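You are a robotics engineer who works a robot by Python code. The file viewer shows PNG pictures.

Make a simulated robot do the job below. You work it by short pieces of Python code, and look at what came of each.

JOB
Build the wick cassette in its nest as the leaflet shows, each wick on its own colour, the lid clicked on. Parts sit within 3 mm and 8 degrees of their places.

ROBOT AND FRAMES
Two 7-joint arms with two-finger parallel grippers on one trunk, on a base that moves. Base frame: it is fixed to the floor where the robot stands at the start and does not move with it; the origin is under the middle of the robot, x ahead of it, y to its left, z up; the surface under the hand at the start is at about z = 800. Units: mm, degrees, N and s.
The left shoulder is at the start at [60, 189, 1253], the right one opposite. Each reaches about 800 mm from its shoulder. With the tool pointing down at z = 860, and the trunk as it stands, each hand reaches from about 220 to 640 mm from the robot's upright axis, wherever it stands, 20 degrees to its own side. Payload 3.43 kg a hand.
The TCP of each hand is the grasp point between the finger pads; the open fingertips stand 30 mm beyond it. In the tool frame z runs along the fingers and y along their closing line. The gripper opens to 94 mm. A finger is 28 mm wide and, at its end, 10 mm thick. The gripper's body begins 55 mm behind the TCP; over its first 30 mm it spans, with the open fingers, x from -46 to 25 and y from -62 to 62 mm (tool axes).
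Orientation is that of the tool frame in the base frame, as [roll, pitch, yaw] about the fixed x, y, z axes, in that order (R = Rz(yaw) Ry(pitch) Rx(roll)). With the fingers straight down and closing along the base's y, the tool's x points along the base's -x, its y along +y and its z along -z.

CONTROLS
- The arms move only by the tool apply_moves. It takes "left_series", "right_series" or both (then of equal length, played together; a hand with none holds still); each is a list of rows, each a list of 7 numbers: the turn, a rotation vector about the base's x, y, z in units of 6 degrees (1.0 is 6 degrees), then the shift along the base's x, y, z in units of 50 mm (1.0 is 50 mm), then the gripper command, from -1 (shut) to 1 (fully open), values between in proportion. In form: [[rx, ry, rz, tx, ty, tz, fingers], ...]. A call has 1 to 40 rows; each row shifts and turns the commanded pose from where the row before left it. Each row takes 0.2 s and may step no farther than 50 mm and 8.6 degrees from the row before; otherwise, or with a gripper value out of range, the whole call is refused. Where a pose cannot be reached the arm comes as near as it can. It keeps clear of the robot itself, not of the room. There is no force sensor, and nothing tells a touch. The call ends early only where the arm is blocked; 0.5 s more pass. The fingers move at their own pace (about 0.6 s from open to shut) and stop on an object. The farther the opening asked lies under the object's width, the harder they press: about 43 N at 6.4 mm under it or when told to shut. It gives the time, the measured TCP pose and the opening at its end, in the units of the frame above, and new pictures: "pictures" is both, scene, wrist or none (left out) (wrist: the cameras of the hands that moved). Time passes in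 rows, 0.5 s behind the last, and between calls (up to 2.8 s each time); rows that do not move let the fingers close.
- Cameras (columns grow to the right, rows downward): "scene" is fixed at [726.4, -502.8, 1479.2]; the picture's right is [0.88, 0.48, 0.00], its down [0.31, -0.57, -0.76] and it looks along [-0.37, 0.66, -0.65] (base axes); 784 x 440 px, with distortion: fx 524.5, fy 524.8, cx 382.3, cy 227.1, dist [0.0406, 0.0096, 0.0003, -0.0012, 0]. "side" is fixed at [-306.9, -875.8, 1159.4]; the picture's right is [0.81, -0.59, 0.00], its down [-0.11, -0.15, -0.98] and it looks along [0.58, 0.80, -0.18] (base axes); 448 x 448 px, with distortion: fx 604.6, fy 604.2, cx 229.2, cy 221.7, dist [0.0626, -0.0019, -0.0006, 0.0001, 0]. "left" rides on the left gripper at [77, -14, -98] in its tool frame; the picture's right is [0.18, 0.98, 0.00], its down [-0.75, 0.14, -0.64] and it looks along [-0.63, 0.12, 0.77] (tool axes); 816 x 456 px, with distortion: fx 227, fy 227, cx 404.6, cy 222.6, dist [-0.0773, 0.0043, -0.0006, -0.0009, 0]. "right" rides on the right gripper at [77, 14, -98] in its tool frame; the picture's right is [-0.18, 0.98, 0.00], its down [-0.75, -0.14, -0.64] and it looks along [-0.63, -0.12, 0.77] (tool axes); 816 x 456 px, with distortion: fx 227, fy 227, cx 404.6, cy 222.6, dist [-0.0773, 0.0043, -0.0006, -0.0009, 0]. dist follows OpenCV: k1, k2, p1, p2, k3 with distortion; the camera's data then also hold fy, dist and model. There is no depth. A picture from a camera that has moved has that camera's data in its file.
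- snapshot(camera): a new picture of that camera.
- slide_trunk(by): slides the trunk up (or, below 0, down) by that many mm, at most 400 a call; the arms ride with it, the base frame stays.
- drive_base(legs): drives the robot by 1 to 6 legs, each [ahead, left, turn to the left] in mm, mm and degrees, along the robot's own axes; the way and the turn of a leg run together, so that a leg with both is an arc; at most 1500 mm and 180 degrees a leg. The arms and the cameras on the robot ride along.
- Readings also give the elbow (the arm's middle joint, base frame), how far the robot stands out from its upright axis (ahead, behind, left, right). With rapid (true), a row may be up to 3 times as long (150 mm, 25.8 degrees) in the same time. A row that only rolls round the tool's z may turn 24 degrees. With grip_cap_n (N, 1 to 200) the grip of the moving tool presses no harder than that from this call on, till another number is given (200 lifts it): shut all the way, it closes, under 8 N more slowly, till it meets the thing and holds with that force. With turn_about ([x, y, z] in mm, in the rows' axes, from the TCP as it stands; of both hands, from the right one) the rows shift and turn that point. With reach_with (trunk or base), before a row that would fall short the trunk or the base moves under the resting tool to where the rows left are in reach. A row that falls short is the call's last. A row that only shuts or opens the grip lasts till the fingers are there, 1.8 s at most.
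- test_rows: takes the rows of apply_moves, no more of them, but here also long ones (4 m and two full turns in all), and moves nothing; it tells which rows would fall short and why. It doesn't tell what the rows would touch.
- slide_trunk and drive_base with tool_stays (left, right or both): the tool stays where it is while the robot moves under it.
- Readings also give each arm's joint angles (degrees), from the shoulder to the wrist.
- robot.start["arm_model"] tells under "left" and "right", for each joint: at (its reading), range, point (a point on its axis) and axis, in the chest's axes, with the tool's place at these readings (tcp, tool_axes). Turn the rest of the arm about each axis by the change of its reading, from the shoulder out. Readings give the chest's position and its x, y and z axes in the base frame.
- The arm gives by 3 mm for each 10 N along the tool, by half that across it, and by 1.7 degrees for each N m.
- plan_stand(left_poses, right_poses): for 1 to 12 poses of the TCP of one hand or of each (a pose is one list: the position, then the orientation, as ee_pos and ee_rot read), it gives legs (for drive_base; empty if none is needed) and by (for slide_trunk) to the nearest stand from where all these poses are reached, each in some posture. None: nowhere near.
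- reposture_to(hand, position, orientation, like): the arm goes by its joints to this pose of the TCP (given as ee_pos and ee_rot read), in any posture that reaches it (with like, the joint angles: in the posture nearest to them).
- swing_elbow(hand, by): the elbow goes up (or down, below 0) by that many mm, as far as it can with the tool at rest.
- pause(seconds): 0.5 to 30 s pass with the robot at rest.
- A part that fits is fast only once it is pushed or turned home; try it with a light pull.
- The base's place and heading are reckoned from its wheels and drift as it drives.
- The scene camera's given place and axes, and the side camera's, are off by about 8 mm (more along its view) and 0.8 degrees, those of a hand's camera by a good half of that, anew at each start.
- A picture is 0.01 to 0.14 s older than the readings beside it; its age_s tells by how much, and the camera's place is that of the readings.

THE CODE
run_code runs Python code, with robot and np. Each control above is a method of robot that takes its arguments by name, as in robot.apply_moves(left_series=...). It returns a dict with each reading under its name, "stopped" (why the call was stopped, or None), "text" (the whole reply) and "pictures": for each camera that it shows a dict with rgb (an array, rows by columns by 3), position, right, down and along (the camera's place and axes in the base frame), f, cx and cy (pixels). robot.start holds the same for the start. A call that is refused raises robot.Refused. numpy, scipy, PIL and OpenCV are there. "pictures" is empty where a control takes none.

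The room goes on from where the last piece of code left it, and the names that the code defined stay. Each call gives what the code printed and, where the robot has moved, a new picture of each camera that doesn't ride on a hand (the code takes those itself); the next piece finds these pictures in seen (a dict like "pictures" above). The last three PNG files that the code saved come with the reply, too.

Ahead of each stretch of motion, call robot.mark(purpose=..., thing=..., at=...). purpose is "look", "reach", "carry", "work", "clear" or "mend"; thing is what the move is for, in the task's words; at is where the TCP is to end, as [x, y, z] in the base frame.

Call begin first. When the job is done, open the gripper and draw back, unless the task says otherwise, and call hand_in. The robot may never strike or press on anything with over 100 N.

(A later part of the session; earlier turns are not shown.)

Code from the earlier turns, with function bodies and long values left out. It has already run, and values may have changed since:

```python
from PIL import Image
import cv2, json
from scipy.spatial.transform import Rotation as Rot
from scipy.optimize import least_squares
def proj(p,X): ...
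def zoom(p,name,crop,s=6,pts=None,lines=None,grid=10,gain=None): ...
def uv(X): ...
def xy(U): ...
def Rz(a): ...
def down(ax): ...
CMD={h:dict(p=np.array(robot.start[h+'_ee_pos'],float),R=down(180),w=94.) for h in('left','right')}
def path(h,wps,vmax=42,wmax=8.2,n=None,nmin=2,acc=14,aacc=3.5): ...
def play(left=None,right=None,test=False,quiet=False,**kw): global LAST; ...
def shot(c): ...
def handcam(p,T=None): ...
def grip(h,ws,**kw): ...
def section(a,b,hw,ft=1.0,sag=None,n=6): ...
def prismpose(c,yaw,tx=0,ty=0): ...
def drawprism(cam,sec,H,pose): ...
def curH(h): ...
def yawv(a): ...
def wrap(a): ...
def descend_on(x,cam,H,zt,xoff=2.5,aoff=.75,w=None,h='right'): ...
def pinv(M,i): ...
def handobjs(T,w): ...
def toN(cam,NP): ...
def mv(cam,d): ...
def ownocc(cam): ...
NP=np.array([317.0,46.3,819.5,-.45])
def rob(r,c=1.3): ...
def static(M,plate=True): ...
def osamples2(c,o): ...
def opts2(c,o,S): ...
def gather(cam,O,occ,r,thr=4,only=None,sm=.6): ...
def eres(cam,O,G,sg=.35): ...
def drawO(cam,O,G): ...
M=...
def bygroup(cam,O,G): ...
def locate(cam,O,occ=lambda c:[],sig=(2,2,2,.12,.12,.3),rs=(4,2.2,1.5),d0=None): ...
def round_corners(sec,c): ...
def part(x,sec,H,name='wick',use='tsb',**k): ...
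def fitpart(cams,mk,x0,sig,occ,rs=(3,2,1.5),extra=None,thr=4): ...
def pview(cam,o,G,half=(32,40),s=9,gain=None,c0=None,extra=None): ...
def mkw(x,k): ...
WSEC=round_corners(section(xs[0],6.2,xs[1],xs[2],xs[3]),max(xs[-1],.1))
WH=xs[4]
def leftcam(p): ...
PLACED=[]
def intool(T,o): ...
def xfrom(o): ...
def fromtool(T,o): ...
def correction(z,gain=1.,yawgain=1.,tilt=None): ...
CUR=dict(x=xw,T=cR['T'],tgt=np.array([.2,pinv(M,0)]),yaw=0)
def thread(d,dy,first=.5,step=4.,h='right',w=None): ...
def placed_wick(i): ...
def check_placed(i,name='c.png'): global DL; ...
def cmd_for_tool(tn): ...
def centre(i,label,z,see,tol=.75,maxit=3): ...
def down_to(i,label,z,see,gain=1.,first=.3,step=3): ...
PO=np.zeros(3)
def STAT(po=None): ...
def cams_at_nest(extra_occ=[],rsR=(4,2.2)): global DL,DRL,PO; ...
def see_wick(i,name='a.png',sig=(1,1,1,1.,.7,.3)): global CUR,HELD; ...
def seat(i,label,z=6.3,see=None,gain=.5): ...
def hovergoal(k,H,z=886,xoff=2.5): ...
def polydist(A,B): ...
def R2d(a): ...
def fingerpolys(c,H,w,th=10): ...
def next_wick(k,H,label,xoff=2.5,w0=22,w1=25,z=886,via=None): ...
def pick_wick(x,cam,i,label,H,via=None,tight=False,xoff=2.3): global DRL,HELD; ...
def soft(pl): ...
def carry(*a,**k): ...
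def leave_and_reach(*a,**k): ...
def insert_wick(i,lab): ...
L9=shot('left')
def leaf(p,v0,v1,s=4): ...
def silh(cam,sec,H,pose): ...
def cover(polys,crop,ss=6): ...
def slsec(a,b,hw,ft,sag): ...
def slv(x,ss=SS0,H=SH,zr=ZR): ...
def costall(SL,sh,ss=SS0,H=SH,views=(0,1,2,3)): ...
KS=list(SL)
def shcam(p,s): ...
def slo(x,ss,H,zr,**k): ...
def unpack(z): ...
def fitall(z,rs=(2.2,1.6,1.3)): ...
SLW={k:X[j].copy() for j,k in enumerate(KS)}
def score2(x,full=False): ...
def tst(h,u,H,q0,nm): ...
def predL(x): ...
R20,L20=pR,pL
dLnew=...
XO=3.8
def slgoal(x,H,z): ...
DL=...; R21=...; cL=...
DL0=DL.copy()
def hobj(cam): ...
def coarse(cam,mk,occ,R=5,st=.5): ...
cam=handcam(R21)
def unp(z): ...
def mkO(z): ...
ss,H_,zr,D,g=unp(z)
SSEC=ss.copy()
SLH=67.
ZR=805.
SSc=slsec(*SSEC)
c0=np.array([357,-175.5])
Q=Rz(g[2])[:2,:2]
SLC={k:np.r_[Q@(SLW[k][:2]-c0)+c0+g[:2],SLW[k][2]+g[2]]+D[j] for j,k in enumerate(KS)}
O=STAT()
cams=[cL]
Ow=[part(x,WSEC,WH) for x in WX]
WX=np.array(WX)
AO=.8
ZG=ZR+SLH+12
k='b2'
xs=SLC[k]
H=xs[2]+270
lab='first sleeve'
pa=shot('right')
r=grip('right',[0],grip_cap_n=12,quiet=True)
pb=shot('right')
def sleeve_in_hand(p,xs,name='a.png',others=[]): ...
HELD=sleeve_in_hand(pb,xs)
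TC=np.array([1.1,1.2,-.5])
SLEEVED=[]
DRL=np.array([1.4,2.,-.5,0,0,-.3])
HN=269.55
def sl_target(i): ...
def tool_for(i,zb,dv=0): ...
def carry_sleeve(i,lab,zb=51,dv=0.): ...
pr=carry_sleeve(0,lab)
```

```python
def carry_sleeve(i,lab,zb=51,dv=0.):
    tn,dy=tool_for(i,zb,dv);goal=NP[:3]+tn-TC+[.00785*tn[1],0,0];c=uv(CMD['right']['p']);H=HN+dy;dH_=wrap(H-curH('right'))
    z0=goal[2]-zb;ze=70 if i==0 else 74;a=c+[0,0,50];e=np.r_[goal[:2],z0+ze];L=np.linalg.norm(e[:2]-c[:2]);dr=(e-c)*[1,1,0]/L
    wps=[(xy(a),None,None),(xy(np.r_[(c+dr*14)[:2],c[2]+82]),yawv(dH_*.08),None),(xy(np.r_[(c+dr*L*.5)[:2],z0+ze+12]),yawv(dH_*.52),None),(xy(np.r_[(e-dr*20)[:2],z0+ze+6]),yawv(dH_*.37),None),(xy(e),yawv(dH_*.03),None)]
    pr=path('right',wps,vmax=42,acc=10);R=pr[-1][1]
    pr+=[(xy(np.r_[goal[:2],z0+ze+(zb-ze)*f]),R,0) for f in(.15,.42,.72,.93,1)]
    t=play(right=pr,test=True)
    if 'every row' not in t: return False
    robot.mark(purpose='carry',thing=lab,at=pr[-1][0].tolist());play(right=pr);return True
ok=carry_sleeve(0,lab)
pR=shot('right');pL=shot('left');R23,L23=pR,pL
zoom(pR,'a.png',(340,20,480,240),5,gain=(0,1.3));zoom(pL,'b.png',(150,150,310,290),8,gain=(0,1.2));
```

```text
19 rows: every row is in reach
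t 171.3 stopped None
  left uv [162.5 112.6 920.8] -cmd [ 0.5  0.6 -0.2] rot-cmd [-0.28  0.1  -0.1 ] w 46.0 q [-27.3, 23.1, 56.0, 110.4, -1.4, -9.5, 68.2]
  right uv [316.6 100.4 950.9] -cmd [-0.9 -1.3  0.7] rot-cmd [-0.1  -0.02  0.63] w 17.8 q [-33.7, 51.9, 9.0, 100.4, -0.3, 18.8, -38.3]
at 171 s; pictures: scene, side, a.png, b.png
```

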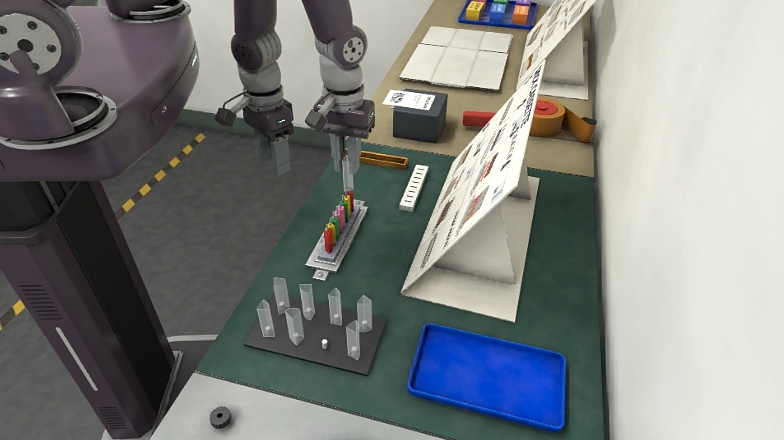

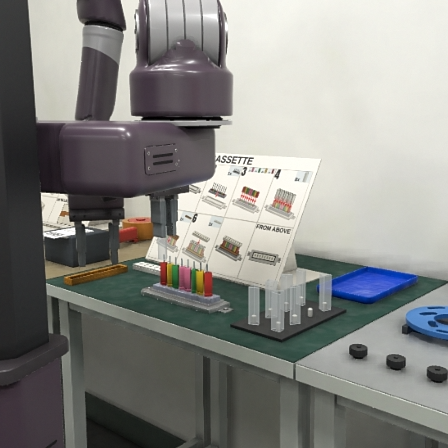

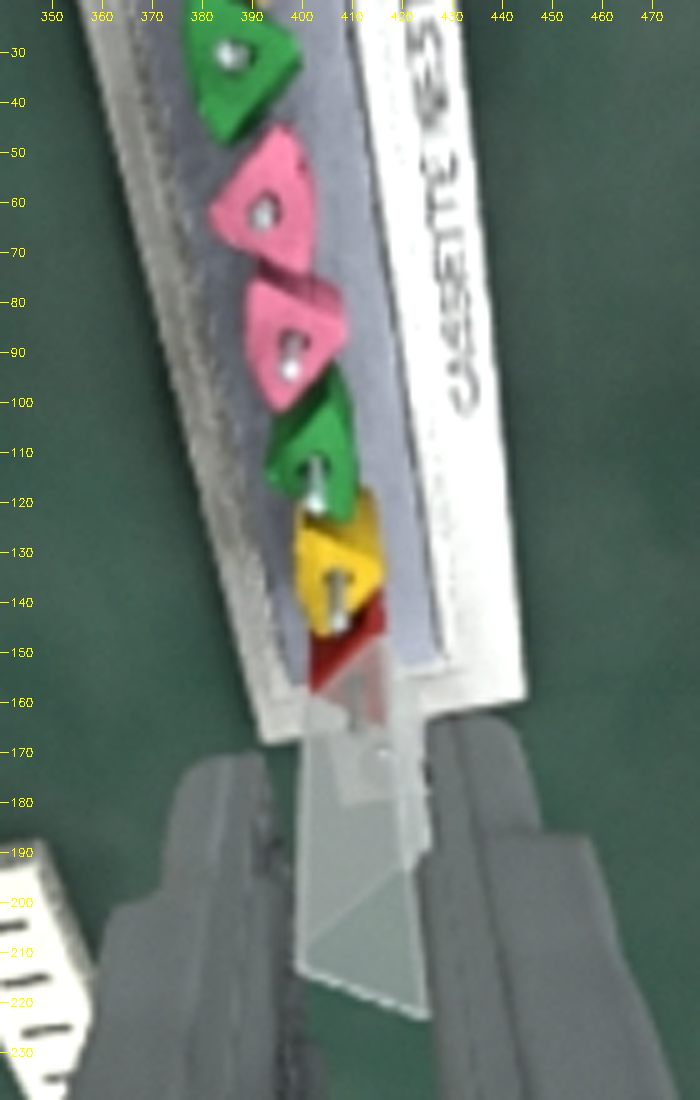

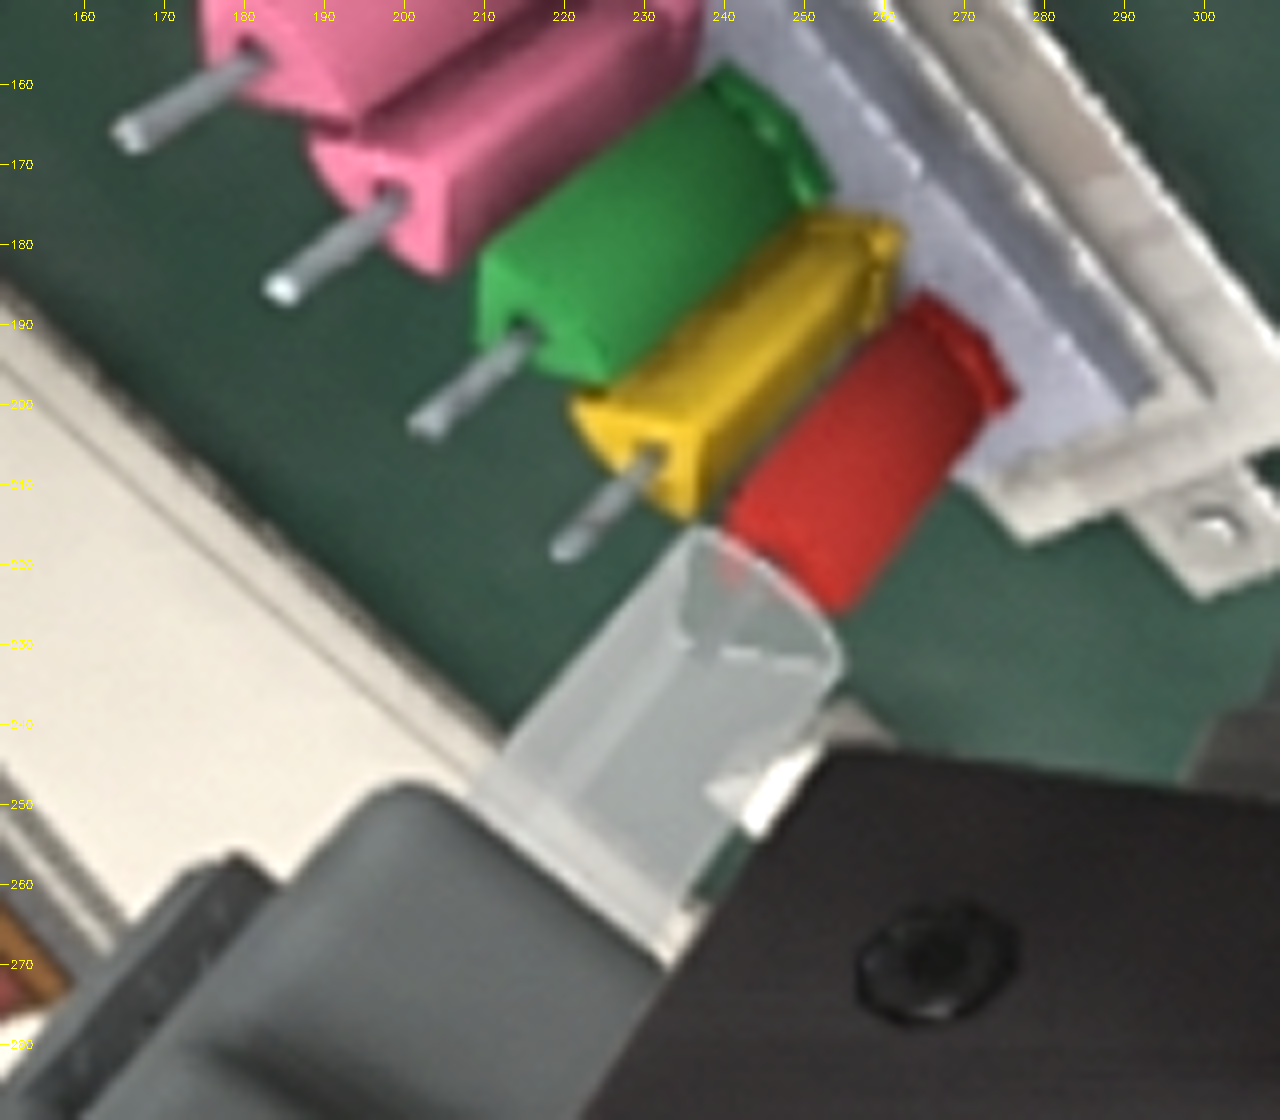

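```python
def rsec(a,b,hw,ft,sag,c):
    s=section(a,b,hw,ft,sag,n=6);out=[];n=len(s)
    for i in range(n):
        if i in(1,n-2):
            u_=s[i-1]-s[i];w_=s[i+1]-s[i];A=s[i]+u_/np.linalg.norm(u_)*c;B=s[i]+w_/np.linalg.norm(w_)*c;out+=[A,.25*A+.5*s[i]+.25*B,B]
        else: out.append(s[i])
    return np.array(out)
# shape from the rack picture plus this left picture
camk=handcam(R21);occk=hobj(camk)
def mkO2(z):
    sec=rsec(*z[:6]);return [dict(n='sl',sec=sec,H=z[6],pose=prismpose(xy([*(SLC[k][:2]+z[8+3*j:10+3*j]),z[7]+z[6]]),SLC[k][2]+z[10+3*j]+12.8),use='obs',step=1.2) for j,k in enumerate(KS)]
z0=np.r_[SSEC[:2],11.9,SSEC[3],4.3,1.6,67,805,np.zeros(24)];z=z0.copy();sg=np.r_[.1,.5,.8,.4,.6,.7,1,1,np.tile([.3,.3,1.5],8)]
for r in(1.8,1.5):
    G=gather(camk,mkO2(z),occk,r,thr=5);S=least_squares(lambda z:np.r_[rob(eres(camk,mkO2(z),G))*.7,(z-z0)/sg],z,max_nfev=12);z=S.x
print(z[:8],S.cost,sum(len(g_[1]) for g_ in G),np.sqrt(np.diag(np.linalg.inv(S.jac.T@S.jac)))[:8]);print(z[8:].reshape(8,3))
SSc=rsec(*z[:6]);print(SSc.round(2))
for j,k in enumerate(KS): SLC[k]=SLC[k]+z[8+3*j:11+3*j]
WSD=np.tile([.25,.2,1.2],(8,1))
def wobj(i,w,use='ts'): return dict(part([w[0],w[1],6.6,w[3],0,0],WSEC,WH,use=use,on=i),n='wick%d'%i,w=.8)
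def sobj(i,x,use='obs',**k): return dict(part(x,SSc,SLH,'sleeve%d'%i,use,**k),step=1.2)
def scene_objs(po,W,i):
    O=[o for o in STAT(po) if not o['n'].startswith('shank')]
    O=[dict(o,use='') if (o['n'].startswith('pin') and o['pin']<=i) or (o['n'].startswith('seat') and int(o['n'][4])<i) else o for o in O]
    return O+[wobj(j,W[j]) for j in range(i,8)]
def see_sleeve(i,name='a.png',sig=(.7,.5,.5,1.2,.35,.3),pR=None,pL=None,upd=True,zmin=None):
    global HELD,CUR,DRL,DL,PO,WX,WSD
    pR=pR or shot('right');pL=pL or shot('left');nR=toN(handcam(pR),NP);nL=leftcam(pL);d0=DRL*[1,1,1,0,0,1]
    hx=lambda T:xfrom(fromtool(T,HELD))
    def sl(T,e):
        x=hx(T);x=x+e;return sobj(i,x,held=True,on=i)
    def un(z):
        W=WX.copy();W[:,[0,1,3]]+=z[21:].reshape(8,3);return mv(nR,z[:6]),mv(nL,z[6:12]),z[12:15],z[15:21],W
    z0=np.r_[d0,DL0,PO,np.zeros(30)];z=z0.copy();z[6:12]=DL;sg=np.r_[1.5,1.5,1.2,.1,.1,.2,1.2,1.2,1.2,.1,.1,.15,.2,.2,.12,sig,WSD.ravel()]
    for it,r in enumerate((3.5,2.2,1.6,1.4)):
        cR,cL,po,e,W=un(z);O=scene_objs(po,W,i)+[sl(cR['T'],e)];rocc=handobjs(cR['T'],pR['w'])
        only=(lambda o:o['n']=='plate' or o['n'][:4]=='wick') if it==0 else None
        GR=gather(cR,O,rocc+SLEEVED,r,only=only);GL=gather(cL,O,rocc+ownocc(cL)+SLEEVED,min(r,2.2),only=only)
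        def f(z):
            cR,cL,po,e,W=un(z);O=scene_objs(po,W,i)+[sl(cR['T'],e)]
            return np.r_[rob(eres(cR,O,GR),max(1.2,r*.7))*.6,rob(eres(cL,O,GL),max(1.2,r*.6))*.6,(z-z0)/sg]
        S=least_squares(f,z,max_nfev=5);z=S.x
    sd=np.sqrt(np.diag(np.linalg.inv(S.jac.T@S.jac)));cR,cL,po,e,W=un(z);O=scene_objs(po,W,i)+[sl(cR['T'],e)];o=O[-1];x=xfrom(o);x[3]=(i%2)*180+wrap(x[3]-(i%2)*180)
    dW=(W-WX)[:,[0,1,3]]
    if upd:
        HELD=intool(cR['T'],o);DL=z[6:12].copy();DRL=.5*DRL+.5*z[:6];PO=po.copy();WX=W;WSD=np.maximum(sd[21:].reshape(8,3),[.15,.15,.7])
    tgt,yw=sl_target(i);tc=cR['T'][0]-(uv(CMD['right']['p'])-NP[:3])
    print(' R',z[:6].round(2),{k:v for k,v in bygroup(cR,O,GR).items()});print(' L',z[6:12].round(2),{k:v for k,v in bygroup(cL,O,GL).items()},'PO',po.round(2))
    print(' sleeve off',(x[:2]-tgt).round(2),'z %.2f yaw %.2f (wick %.1f) tilt'%(x[2],wrap(x[3]-(i%2)*180),wrap(W[i][3]-(i%2)*180)),x[4:].round(2),'| change in hand',e.round(2),'sd',sd[15:21].round(2),'\n  wick-seat',(W[i][:2]-[.2*(1-2*(i%2)),pinv(M,i)]).round(2),'tool-cmd',tc.round(2))
    CUR=dict(x=x,T=cR['T'],tgt=tgt,yaw=yw,cR=cR,cL=cL,tc=tc,e=e,dW=dW)
    ims=[]
    for c,G,gn in((cR,GR,1.3),(cL,GL,1.2)):
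        q=proj(c,x[:3]+[0,0,8])[0].astype(int);q=np.clip(q,[36,45],[780,410]);cr=(q[0]-36,q[1]-45,q[0]+36,q[1]+45)
        im=zoom(c,None,cr,9,gain=(0,gn));Tq=lambda q:(int(round((q[0]-cr[0]+.5)*9-.5)),int(round((q[1]-cr[1]+.5)*9-.5)))
        for g in G:
            col=(255,0,255) if g[0]==len(O)-1 else (0,255,255)
            for a in drawO(c,O,[g]): cv2.circle(im,Tq(a),2,col,-1)
        ims.append(im)
    Image.fromarray(np.hstack(ims)).save(name);return x
import time;t0=time.time();x=see_sleeve(0,pR=R23,pL=L23);print(time.time()-t0);print(CUR['dW'].round(2));print((WX-[[.2*(1-2*(i%2)),pinv(M,i),6.6,(i%2)*180,0,0] for i in range(8)])[:,[0,1,3]].round(2))
```

```text
[  9.9    8.37  11.58   1.11   3.91   0.92  66.98 804.97] 35.31930640003807 560 [0.08 0.1  0.13 0.14 0.13 0.42 0.31 0.29]
[[ 0.02 -0.14 -0.27]
 [ 0.02 -0.01 -0.01]
 [-0.01  0.03 -0.21]
 [ 0.06  0.03 -0.1 ]
 [-0.07  0.01 -0.57]
 [-0.05  0.01 -0.15]
 [ 0.02  0.05 -0.03]
 [-0.   -0.01 -0.04]]
[[  9.9    1.11]
 [ -3.71  11.04]
 [ -4.39  11.25]
 [ -4.93  10.79]
 [ -6.59   8.04]
 [ -7.92   4.11]
 [ -8.37   0.  ]
 [ -7.92  -4.11]
 [ -6.59  -8.04]
 [ -4.93 -10.79]
 [ -4.39 -11.25]
 [ -3.71 -11.04]
 [  9.9   -1.11]]
 R [ 0.15  3.14  0.21  0.    0.11 -0.32] {'base': (41, 0.59), 'plate': (77, 0.11), 'pin': (7, 0.73), 'wick': (217, 0.2), 'sleeve': (56, 0.17)}
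 L [ 1.35  3.71  1.04 -0.03 -0.01 -0.17] {'base': (53, 0.81), 'plate': (81, 0.12), 'seat': (58, 0.13), 'pin': (28, 0.13), 'wick': (403, 0.18), 'sleeve': (52, 0.05)} PO [ 0.14  0.09 -0.11]
 sleeve off [-1.32  0.6 ] z 53.11 yaw -0.93 (wick -3.5) tilt [-0.41  0.32] | change in hand [-0.06 -0.21  0.25 -0.08 -0.13 -0.05] sd [0.14 0.18 0.26 0.71 0.21 0.19] 
  wick-seat [-0.11 -0.41] tool-cmd [-0.57  2.11  1.37]
9.279537439346313
[[-0.15 -0.03 -1.23]
 [ 0.15  0.04 -0.22]
 [-0.27 -0.02  0.05]
 [ 0.07 -0.03  0.01]
 [-0.05  0.02 -0.23]
 [ 0.13 -0.13  0.32]
 [ 0.    0.02  0.16]
 [ 0.09 -0.13 -0.09]]
[[-0.11 -0.41 -3.51]
 [ 0.15 -0.52 -0.09]
 [-0.26 -0.43 -1.98]
 [-0.03 -0.58 -0.17]
 [-0.08 -0.14  1.2 ]
 [ 0.35 -0.18 -1.86]
 [-0.23 -0.46 -0.02]
 [ 0.77 -0.14 -2.99]]
at 171 s; pictures: a.png
```

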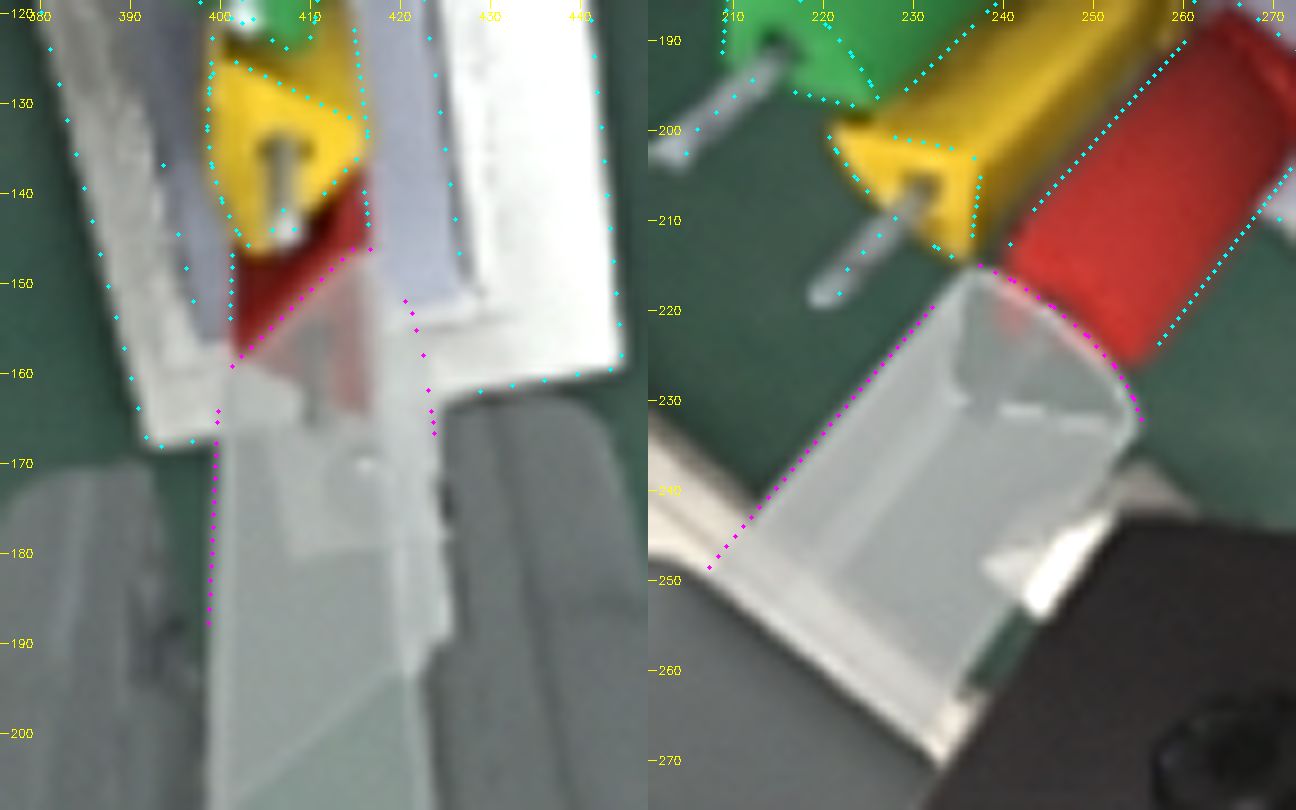

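```python
def sl_target(i):
    s=1-2*(i%2);w=WX[i];return np.array([w[0]+.25*s,w[1]]),(i%2)*180+wrap(w[3]-(i%2)*180)*.6
def sl_move(i,lab,z,gain=1.,yawgain=None,rows=None,tilt=None,tgt=None):
    CUR['tgt'],CUR['yaw']=sl_target(i)
    if tgt is not None: CUR['tgt']=np.array(tgt)
    ey=wrap(CUR['x'][3]-CUR['yaw']);yg=(1 if abs(ey)>.9 else 0) if yawgain is None else yawgain
    d,dy=correction(z,gain=gain,yawgain=yg,tilt=tilt);c=CMD['right'];R=Rz(dy)@c['R'];print('move',d.round(2),'yaw',round(dy,2))
    if tilt is not None: R=Rot.from_rotvec(np.radians(xy([*tilt,0]))).as_matrix()@R
    rows=rows or [(.8,.5),(1,1)]
    pr=[(c['p']+xy([d[0]*a,d[1]*a,d[2]*b]),R,0) for a,b in rows]
    robot.mark(purpose='carry',thing=lab,at=pr[-1][0].tolist());play(right=pr,quiet=True)
TC=np.array([-.57+.00785*57,2.11,1.37])
sl_move(0,lab,48.3,yawgain=1);x=see_sleeve(0)
```

```text
move [ 1.51 -0.63 -4.81] yaw -1.18
 R [ 0.22  2.38 -0.22  0.01  0.08 -0.33] {'base': (42, 0.51), 'plate': (72, 0.08), 'pin': (8, 0.46), 'wick': (219, 0.17), 'sleeve': (56, 0.14)}
 L [ 1.39  3.72  1.02 -0.03 -0.02 -0.18] {'base': (52, 0.78), 'plate': (81, 0.14), 'seat': (58, 0.12), 'pin': (28, 0.13), 'wick': (399, 0.18), 'sleeve': (51, 0.08)} PO [ 0.19  0.11 -0.12]
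 sleeve off [ 0.21 -0.52] z 47.87 yaw -2.66 (wick -4.2) tilt [-0.33  0.35] | change in hand [-0.1   0.06  0.14 -0.25  0.08  0.02] sd [0.13 0.17 0.26 0.67 0.21 0.18] 
  wick-seat [-0.13 -0.44] tool-cmd [-0.29  1.51  0.8 ]
at 172 s; pictures: scene, side, a.png
```

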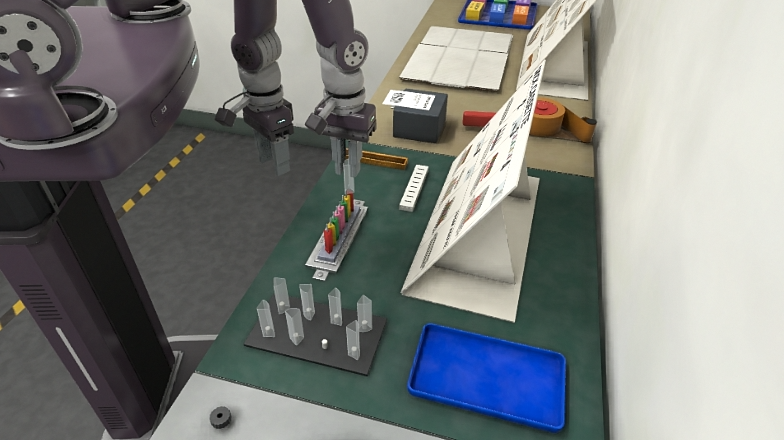

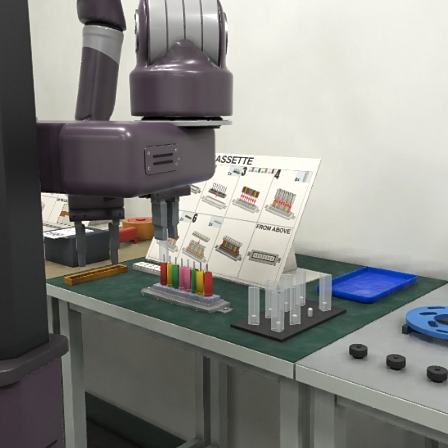

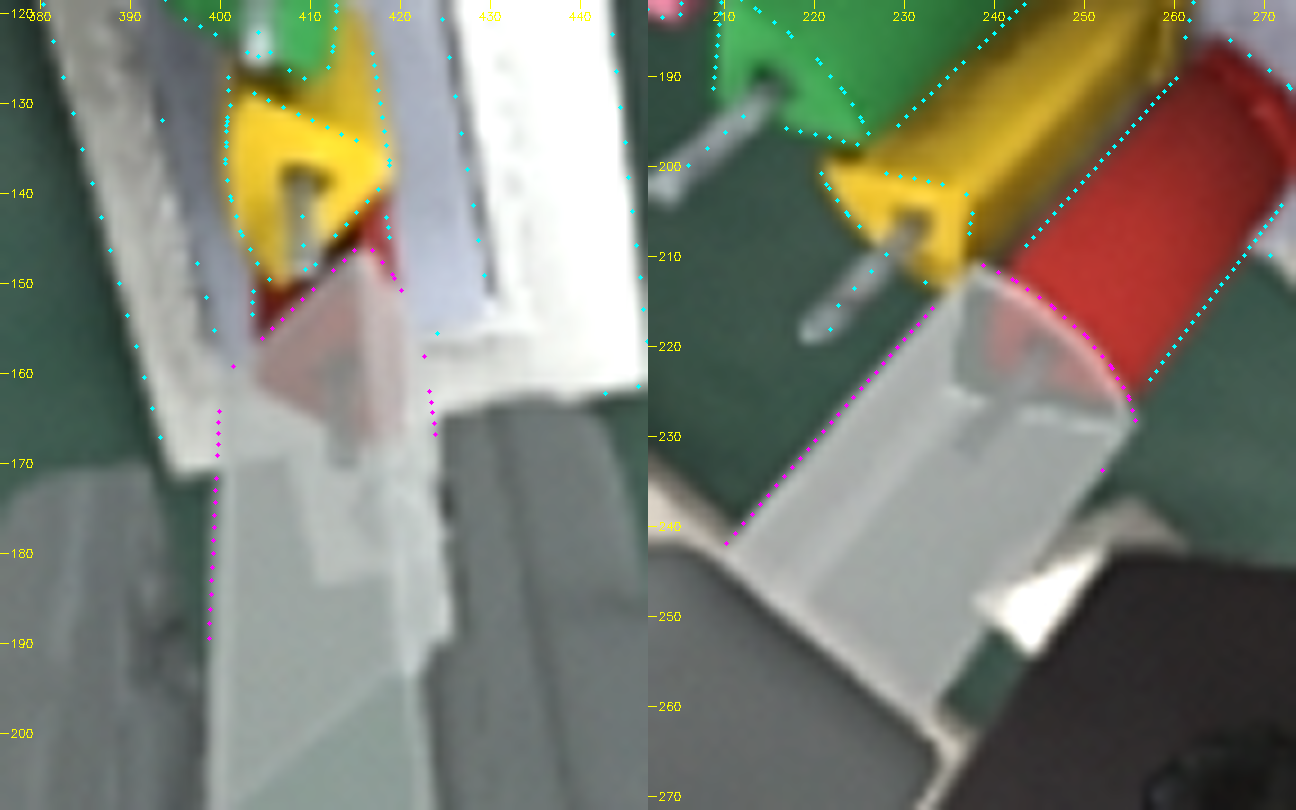

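```python
sl_move(0,lab,39,gain=.9,yawgain=0,rows=[(1,.06),(1,.25),(1,.5),(1,.8),(1,1)]);x=see_sleeve(0,sig=(.7,.5,2.5,1.2,.35,.6))
```

```text
move [-0.18  0.47 -8.87] yaw 0.0
 R [ 0.56  3.91  0.07  0.01  0.09 -0.26] {'base': (44, 0.55), 'plate': (70, 0.09), 'pin': (9, 0.71), 'wick': (211, 0.19), 'sleeve': (42, 0.14)}
 L [ 1.37  3.75  1.02 -0.06 -0.02 -0.2 ] {'base': (51, 0.86), 'plate': (81, 0.14), 'seat': (57, 0.13), 'pin': (32, 0.13), 'wick': (386, 0.19), 'sleeve': (55, 0.05)} PO [ 0.18  0.09 -0.11]
 sleeve off [0.02 0.25] z 39.39 yaw -2.41 (wick -4.7) tilt [-0.24  0.35] | change in hand [ 0.14  0.06 -0.02  0.18  0.13 -0.03] sd [0.16 0.17 0.32 0.68 0.24 0.22] 
  wick-seat [-0.14 -0.39] tool-cmd [-0.41  1.86  1.21]
at 173 s; pictures: scene, side, a.png
```

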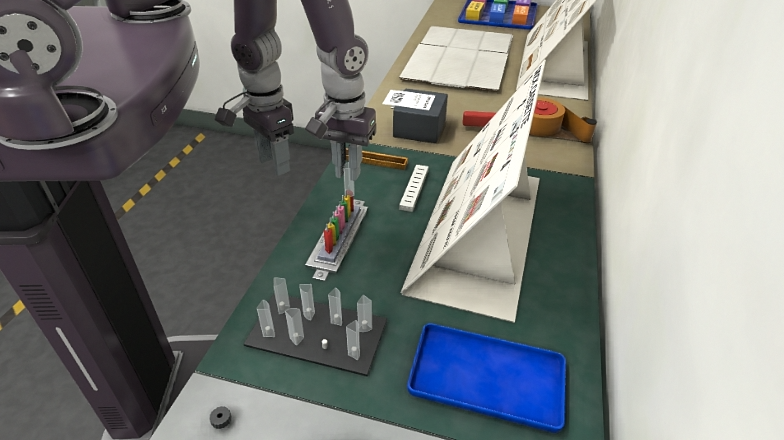

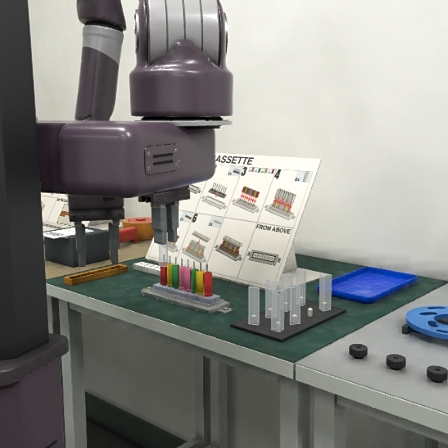

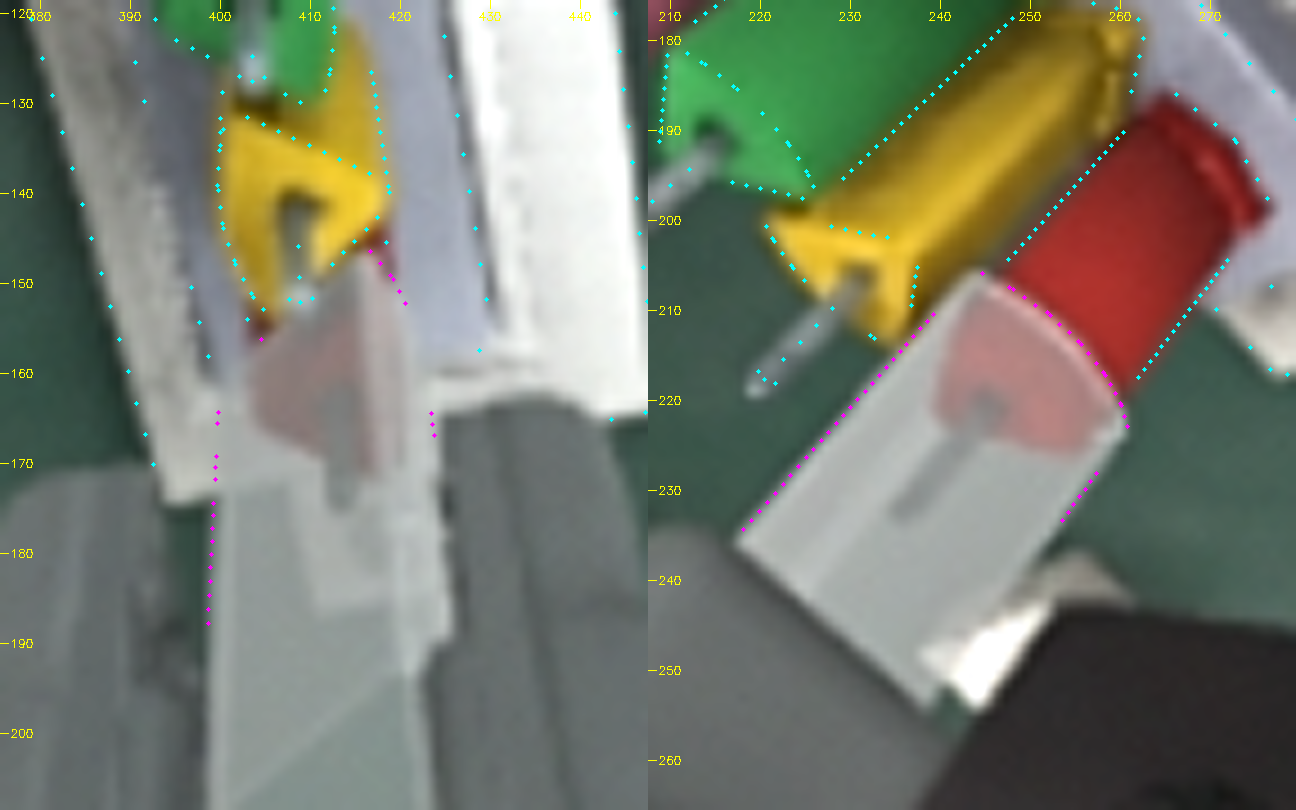

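```python
def sl_seat(i,lab,z=.2,gain=.8):
    s=1-2*(i%2);CUR['tgt']=np.array([.25*s,pinv(M,i)-.1]);CUR['yaw']=(i%2)*180
    ey=wrap(CUR['x'][3]-CUR['yaw']);d,dy=correction(z,gain=gain,yawgain=.85 if abs(ey)>.8 else 0);c=CMD['right'];print('seat',d.round(2),round(dy,2));z0=CUR['x'][2]
    pr=[]
    for a,zz in((.25,z0-5),(.6,z0*.55+3),(.9,14.5),(1,9.3),(1,6.5),(1,4),(1,1.6),(1,z)):
        pr.append((c['p']+xy([d[0]*a,d[1]*a,zz-z0]),Rz(dy*a)@c['R'],0))
    robot.mark(purpose='carry',thing=lab,at=pr[-1][0].tolist());play(right=pr,quiet=True)
sl_seat(0,lab);x=see_sleeve(0,sig=(.7,.5,2.5,1.2,.35,.6))
```

```text
seat [  0.03   0.07 -39.19] 2.05
 R [ 0.31  4.04  1.01 -0.    0.07 -0.26] {'base': (31, 0.59), 'plate': (61, 0.11), 'pin': (10, 0.2), 'wick': (202, 0.2), 'sleeve': (24, 0.12)}
 L [ 1.35  3.77  1.12 -0.06 -0.01 -0.26] {'base': (48, 0.79), 'plate': (81, 0.1), 'seat': (47, 0.11), 'pin': (29, 0.14), 'wick': (343, 0.16), 'sleeve': (55, 0.05)} PO [ 0.19  0.11 -0.12]
 sleeve off [0.04 0.38] z -0.51 yaw 0.10 (wick -4.7) tilt [0.19 0.5 ] | change in hand [-0.01  0.26 -0.34  0.4   0.07  0.17] sd [0.27 0.21 0.37 0.77 0.26 0.32] 
  wick-seat [-0.14 -0.39] tool-cmd [-0.33  1.18  0.83]
at 175 s; pictures: scene, side, a.png
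```

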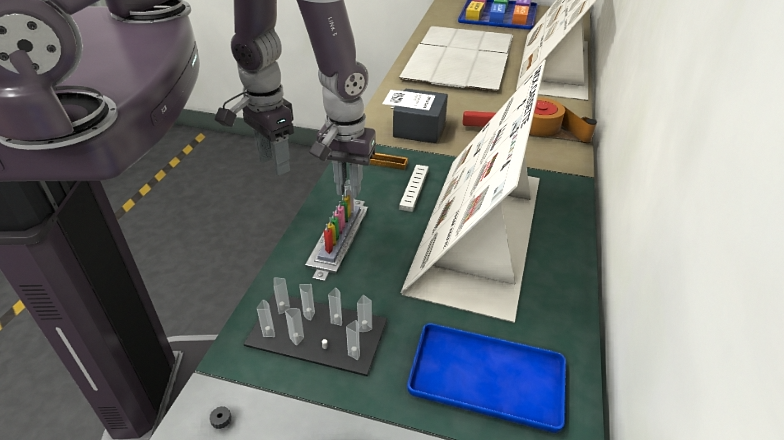

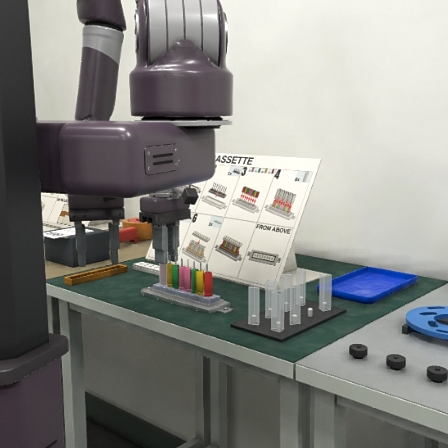

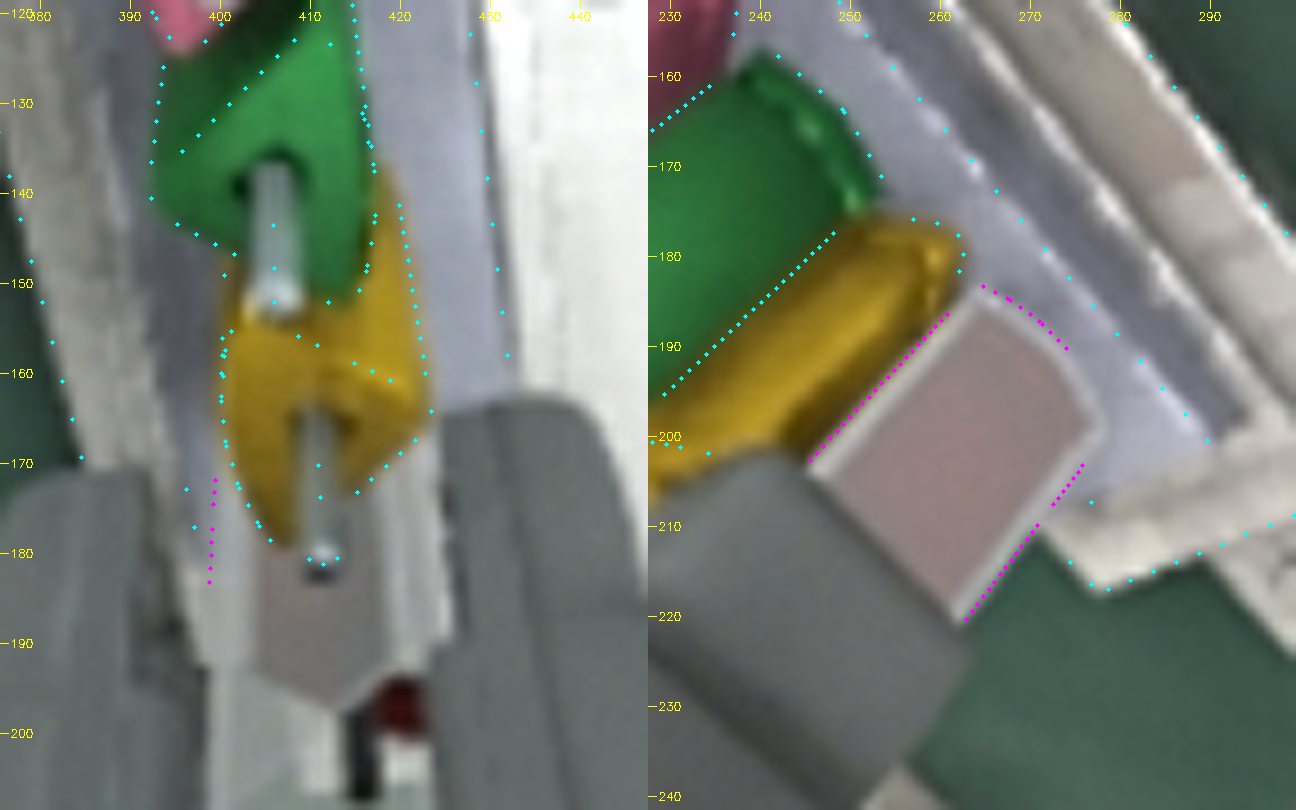

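```python
RO=np.array([.7,0.,-.3])  # command minus measured place at the rack
def placed_sleeve(i,x=None):
    x=np.r_[.25*(1-2*(i%2)),pinv(M,i),0,(i%2)*180,0,0] if x is None else x
    return dict(sobj(i,x,use=''),n='ps%d'%i)
def pickH(k,i): return (SLC[k][2]+(-90 if i%2==0 else 90)-100)%360+100
def next_sleeve(k,i,lab,w1=27):
    xs=SLC[k];H=pickH(k,i);g=slgoal(xs,H,ZG)+RO;c=uv(CMD['right']['p']);dy=H-curH('right')
    e=g+[0,0,26];L=np.linalg.norm(e[:2]-c[:2]);dr=(e-c)*[1,1,0]/L
    a=[(CMD['right']['p'].copy(),CMD['right']['R'],23)];w_=CMD['right']['w'];CMD['right']['w']=23
    wps=[(xy(c+[0,0,21]),None,23),(xy(c+dr*16+[0,0,36]),yawv(dy*.06),24),(xy(np.r_[(c+dr*L*.55)[:2],933]),yawv(dy*.56),w1),(xy(np.r_[(e-dr*18)[:2],e[2]+8]),yawv(dy*.34),w1),(xy(e),yawv(dy*.04),w1)]
    b=path('right',wps,vmax=45,acc=11);R=b[-1][1];b+=[(xy(g+[0,0,26*(1-f)]),R,w1) for f in(.17,.48,.78,.95,1)]
    t=play(right=a+b,test=True)
    if 'every row' not in t: CMD['right']['w']=w_;return False
    robot.mark(purpose='clear',thing='sleeve on its wick',at=CMD['right']['p'].tolist());play(right=a,quiet=True)
    robot.mark(purpose='reach',thing=lab,at=b[-1][0].tolist());play(right=b);return True
def rack_others(k): return [dict(n='o',sec=SSc,H=SLH,pose=prismpose(xy([*SLC[q][:2],ZR+SLH]),SLC[q][2]+12.8),use='') for q in KS if q!=k and q not in TAKEN]
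def check_sleeve(i,name='c.png'):
    global DL
    pL=shot('left');O=scene_objs(PO,WX,i+1);O=[o for o in O]
    cL,DL,GL,sdL=locate(leftcam(pL),O,occ=lambda c:SLEEVED,d0=DL,rs=(2.2,1.6),sig=(.6,.6,.6,.06,.06,.06))
    x0=np.r_[.25*(1-2*(i%2)),pinv(M,i),0,(i%2)*180,0,0];oc=[o for o in O if o['n'][:4]=='wick']+[o for o in SLEEVED if o['n']!='ps%d'%i]+ownocc(cL)
    x,sd,GS=fitpart([cL],lambda x,k:sobj(i,x,on=i),x0,[.4,.5,2,2,.4,.4],[oc],rs=(2.2,1.6,1.4))
    print('sleeve',i,'stands at',(x-x0).round(2),'sd',sd.round(2));zoom(cL,name,(85,50,305,260),5,gain=(0,1.15),pts=drawO(cL,[sobj(i,x)],GS[0])[::4],grid=20);return x
TAKEN=['b2'];SLEEVED.append(placed_sleeve(0));k='a2';i=1;lab='second sleeve'
if next_sleeve(k,i,lab):
    hd=sleeve_in_hand(shot('right'),SLC[k],others=rack_others(k));xs0=check_sleeve(0)
```

```text
17 rows: every row is in reach
t 180.6 stopped None
  left uv [162.5 112.4 921.7] -cmd [0.5 0.4 0.7] rot-cmd [-0.28  0.1  -0.1 ] w 46.0 q [-27.4, 23.1, 56.0, 110.5, -1.4, -9.5, 68.3]
  right uv [ 382.9 -160.4  883.4] -cmd [ 0.9 -2.7 -0.3] rot-cmd [-0.01  0.28  0.13] w 27.6 q [8.1, 54.5, 19.1, 107.2, -5.9, -0.6, -109.9]
sleeve [ 0.51 -1.58  0.02 -0.3   0.37  0.32] sd [0.14 0.17 0.37 0.79 0.21 0.15] n 103 
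 in tool: top [-3.83 -0.58 11.44] bottom [-4.09 -0.81 78.44] yaw 90.44 tool-cmd [ 0.47 -1.93 -0.26]
sleeve 0 stands at [ 0.16 -0.11  2.5   0.16 -0.23 -0.29] sd [0.37 0.19 0.46 0.81 0.22 0.38]
at 181 s; pictures: scene, side, a.png, c.png
```

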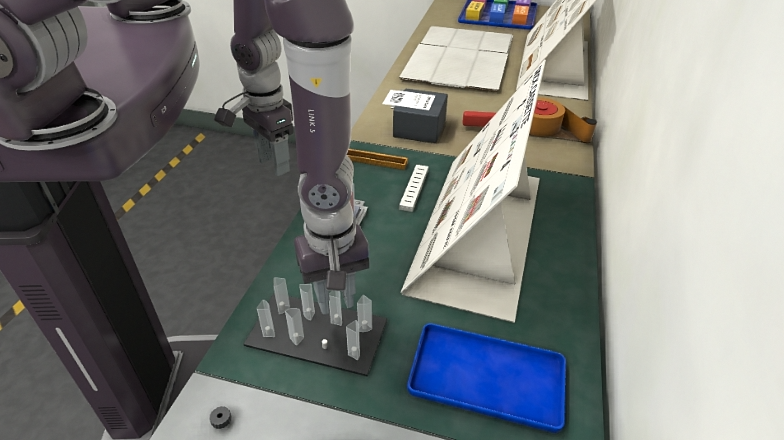

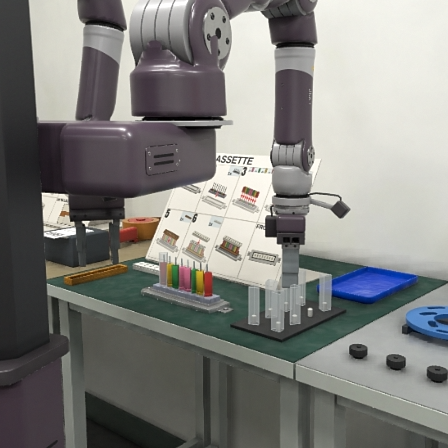

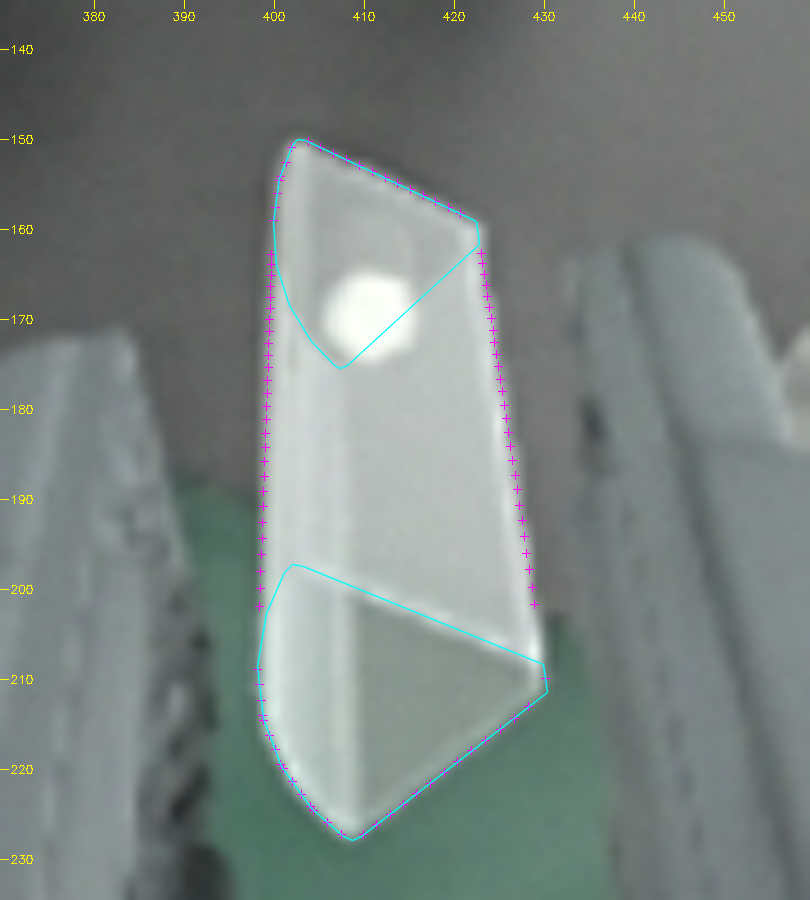

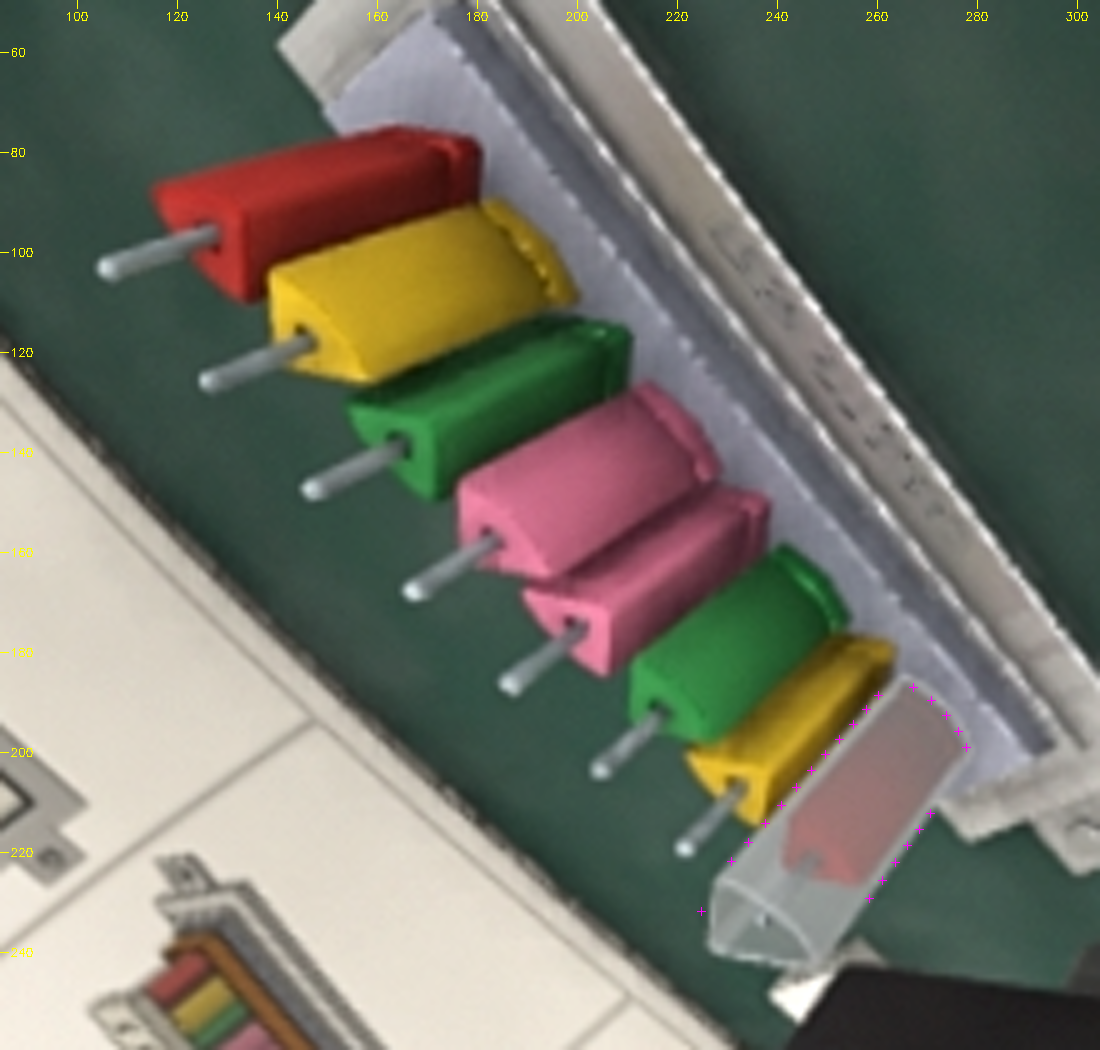

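```python
pL=shot('left');cL=mv(leftcam(pL),DL);o=placed_sleeve(0)
a=zoom(cL,None,(215,175,290,250),9,gain=(20,1.5),lines=drawprism(cL,o['sec'],o['H'],o['pose'])[:2]);b=zoom(cL,None,(215,175,290,250),9,gain=(20,1.5))
Image.fromarray(np.hstack([a,b])).save('a.png');print(DL)
```

```text
[ 1.44  2.65  1.34 -0.04 -0.02 -0.27]
at 181 s; pictures: a.png
```

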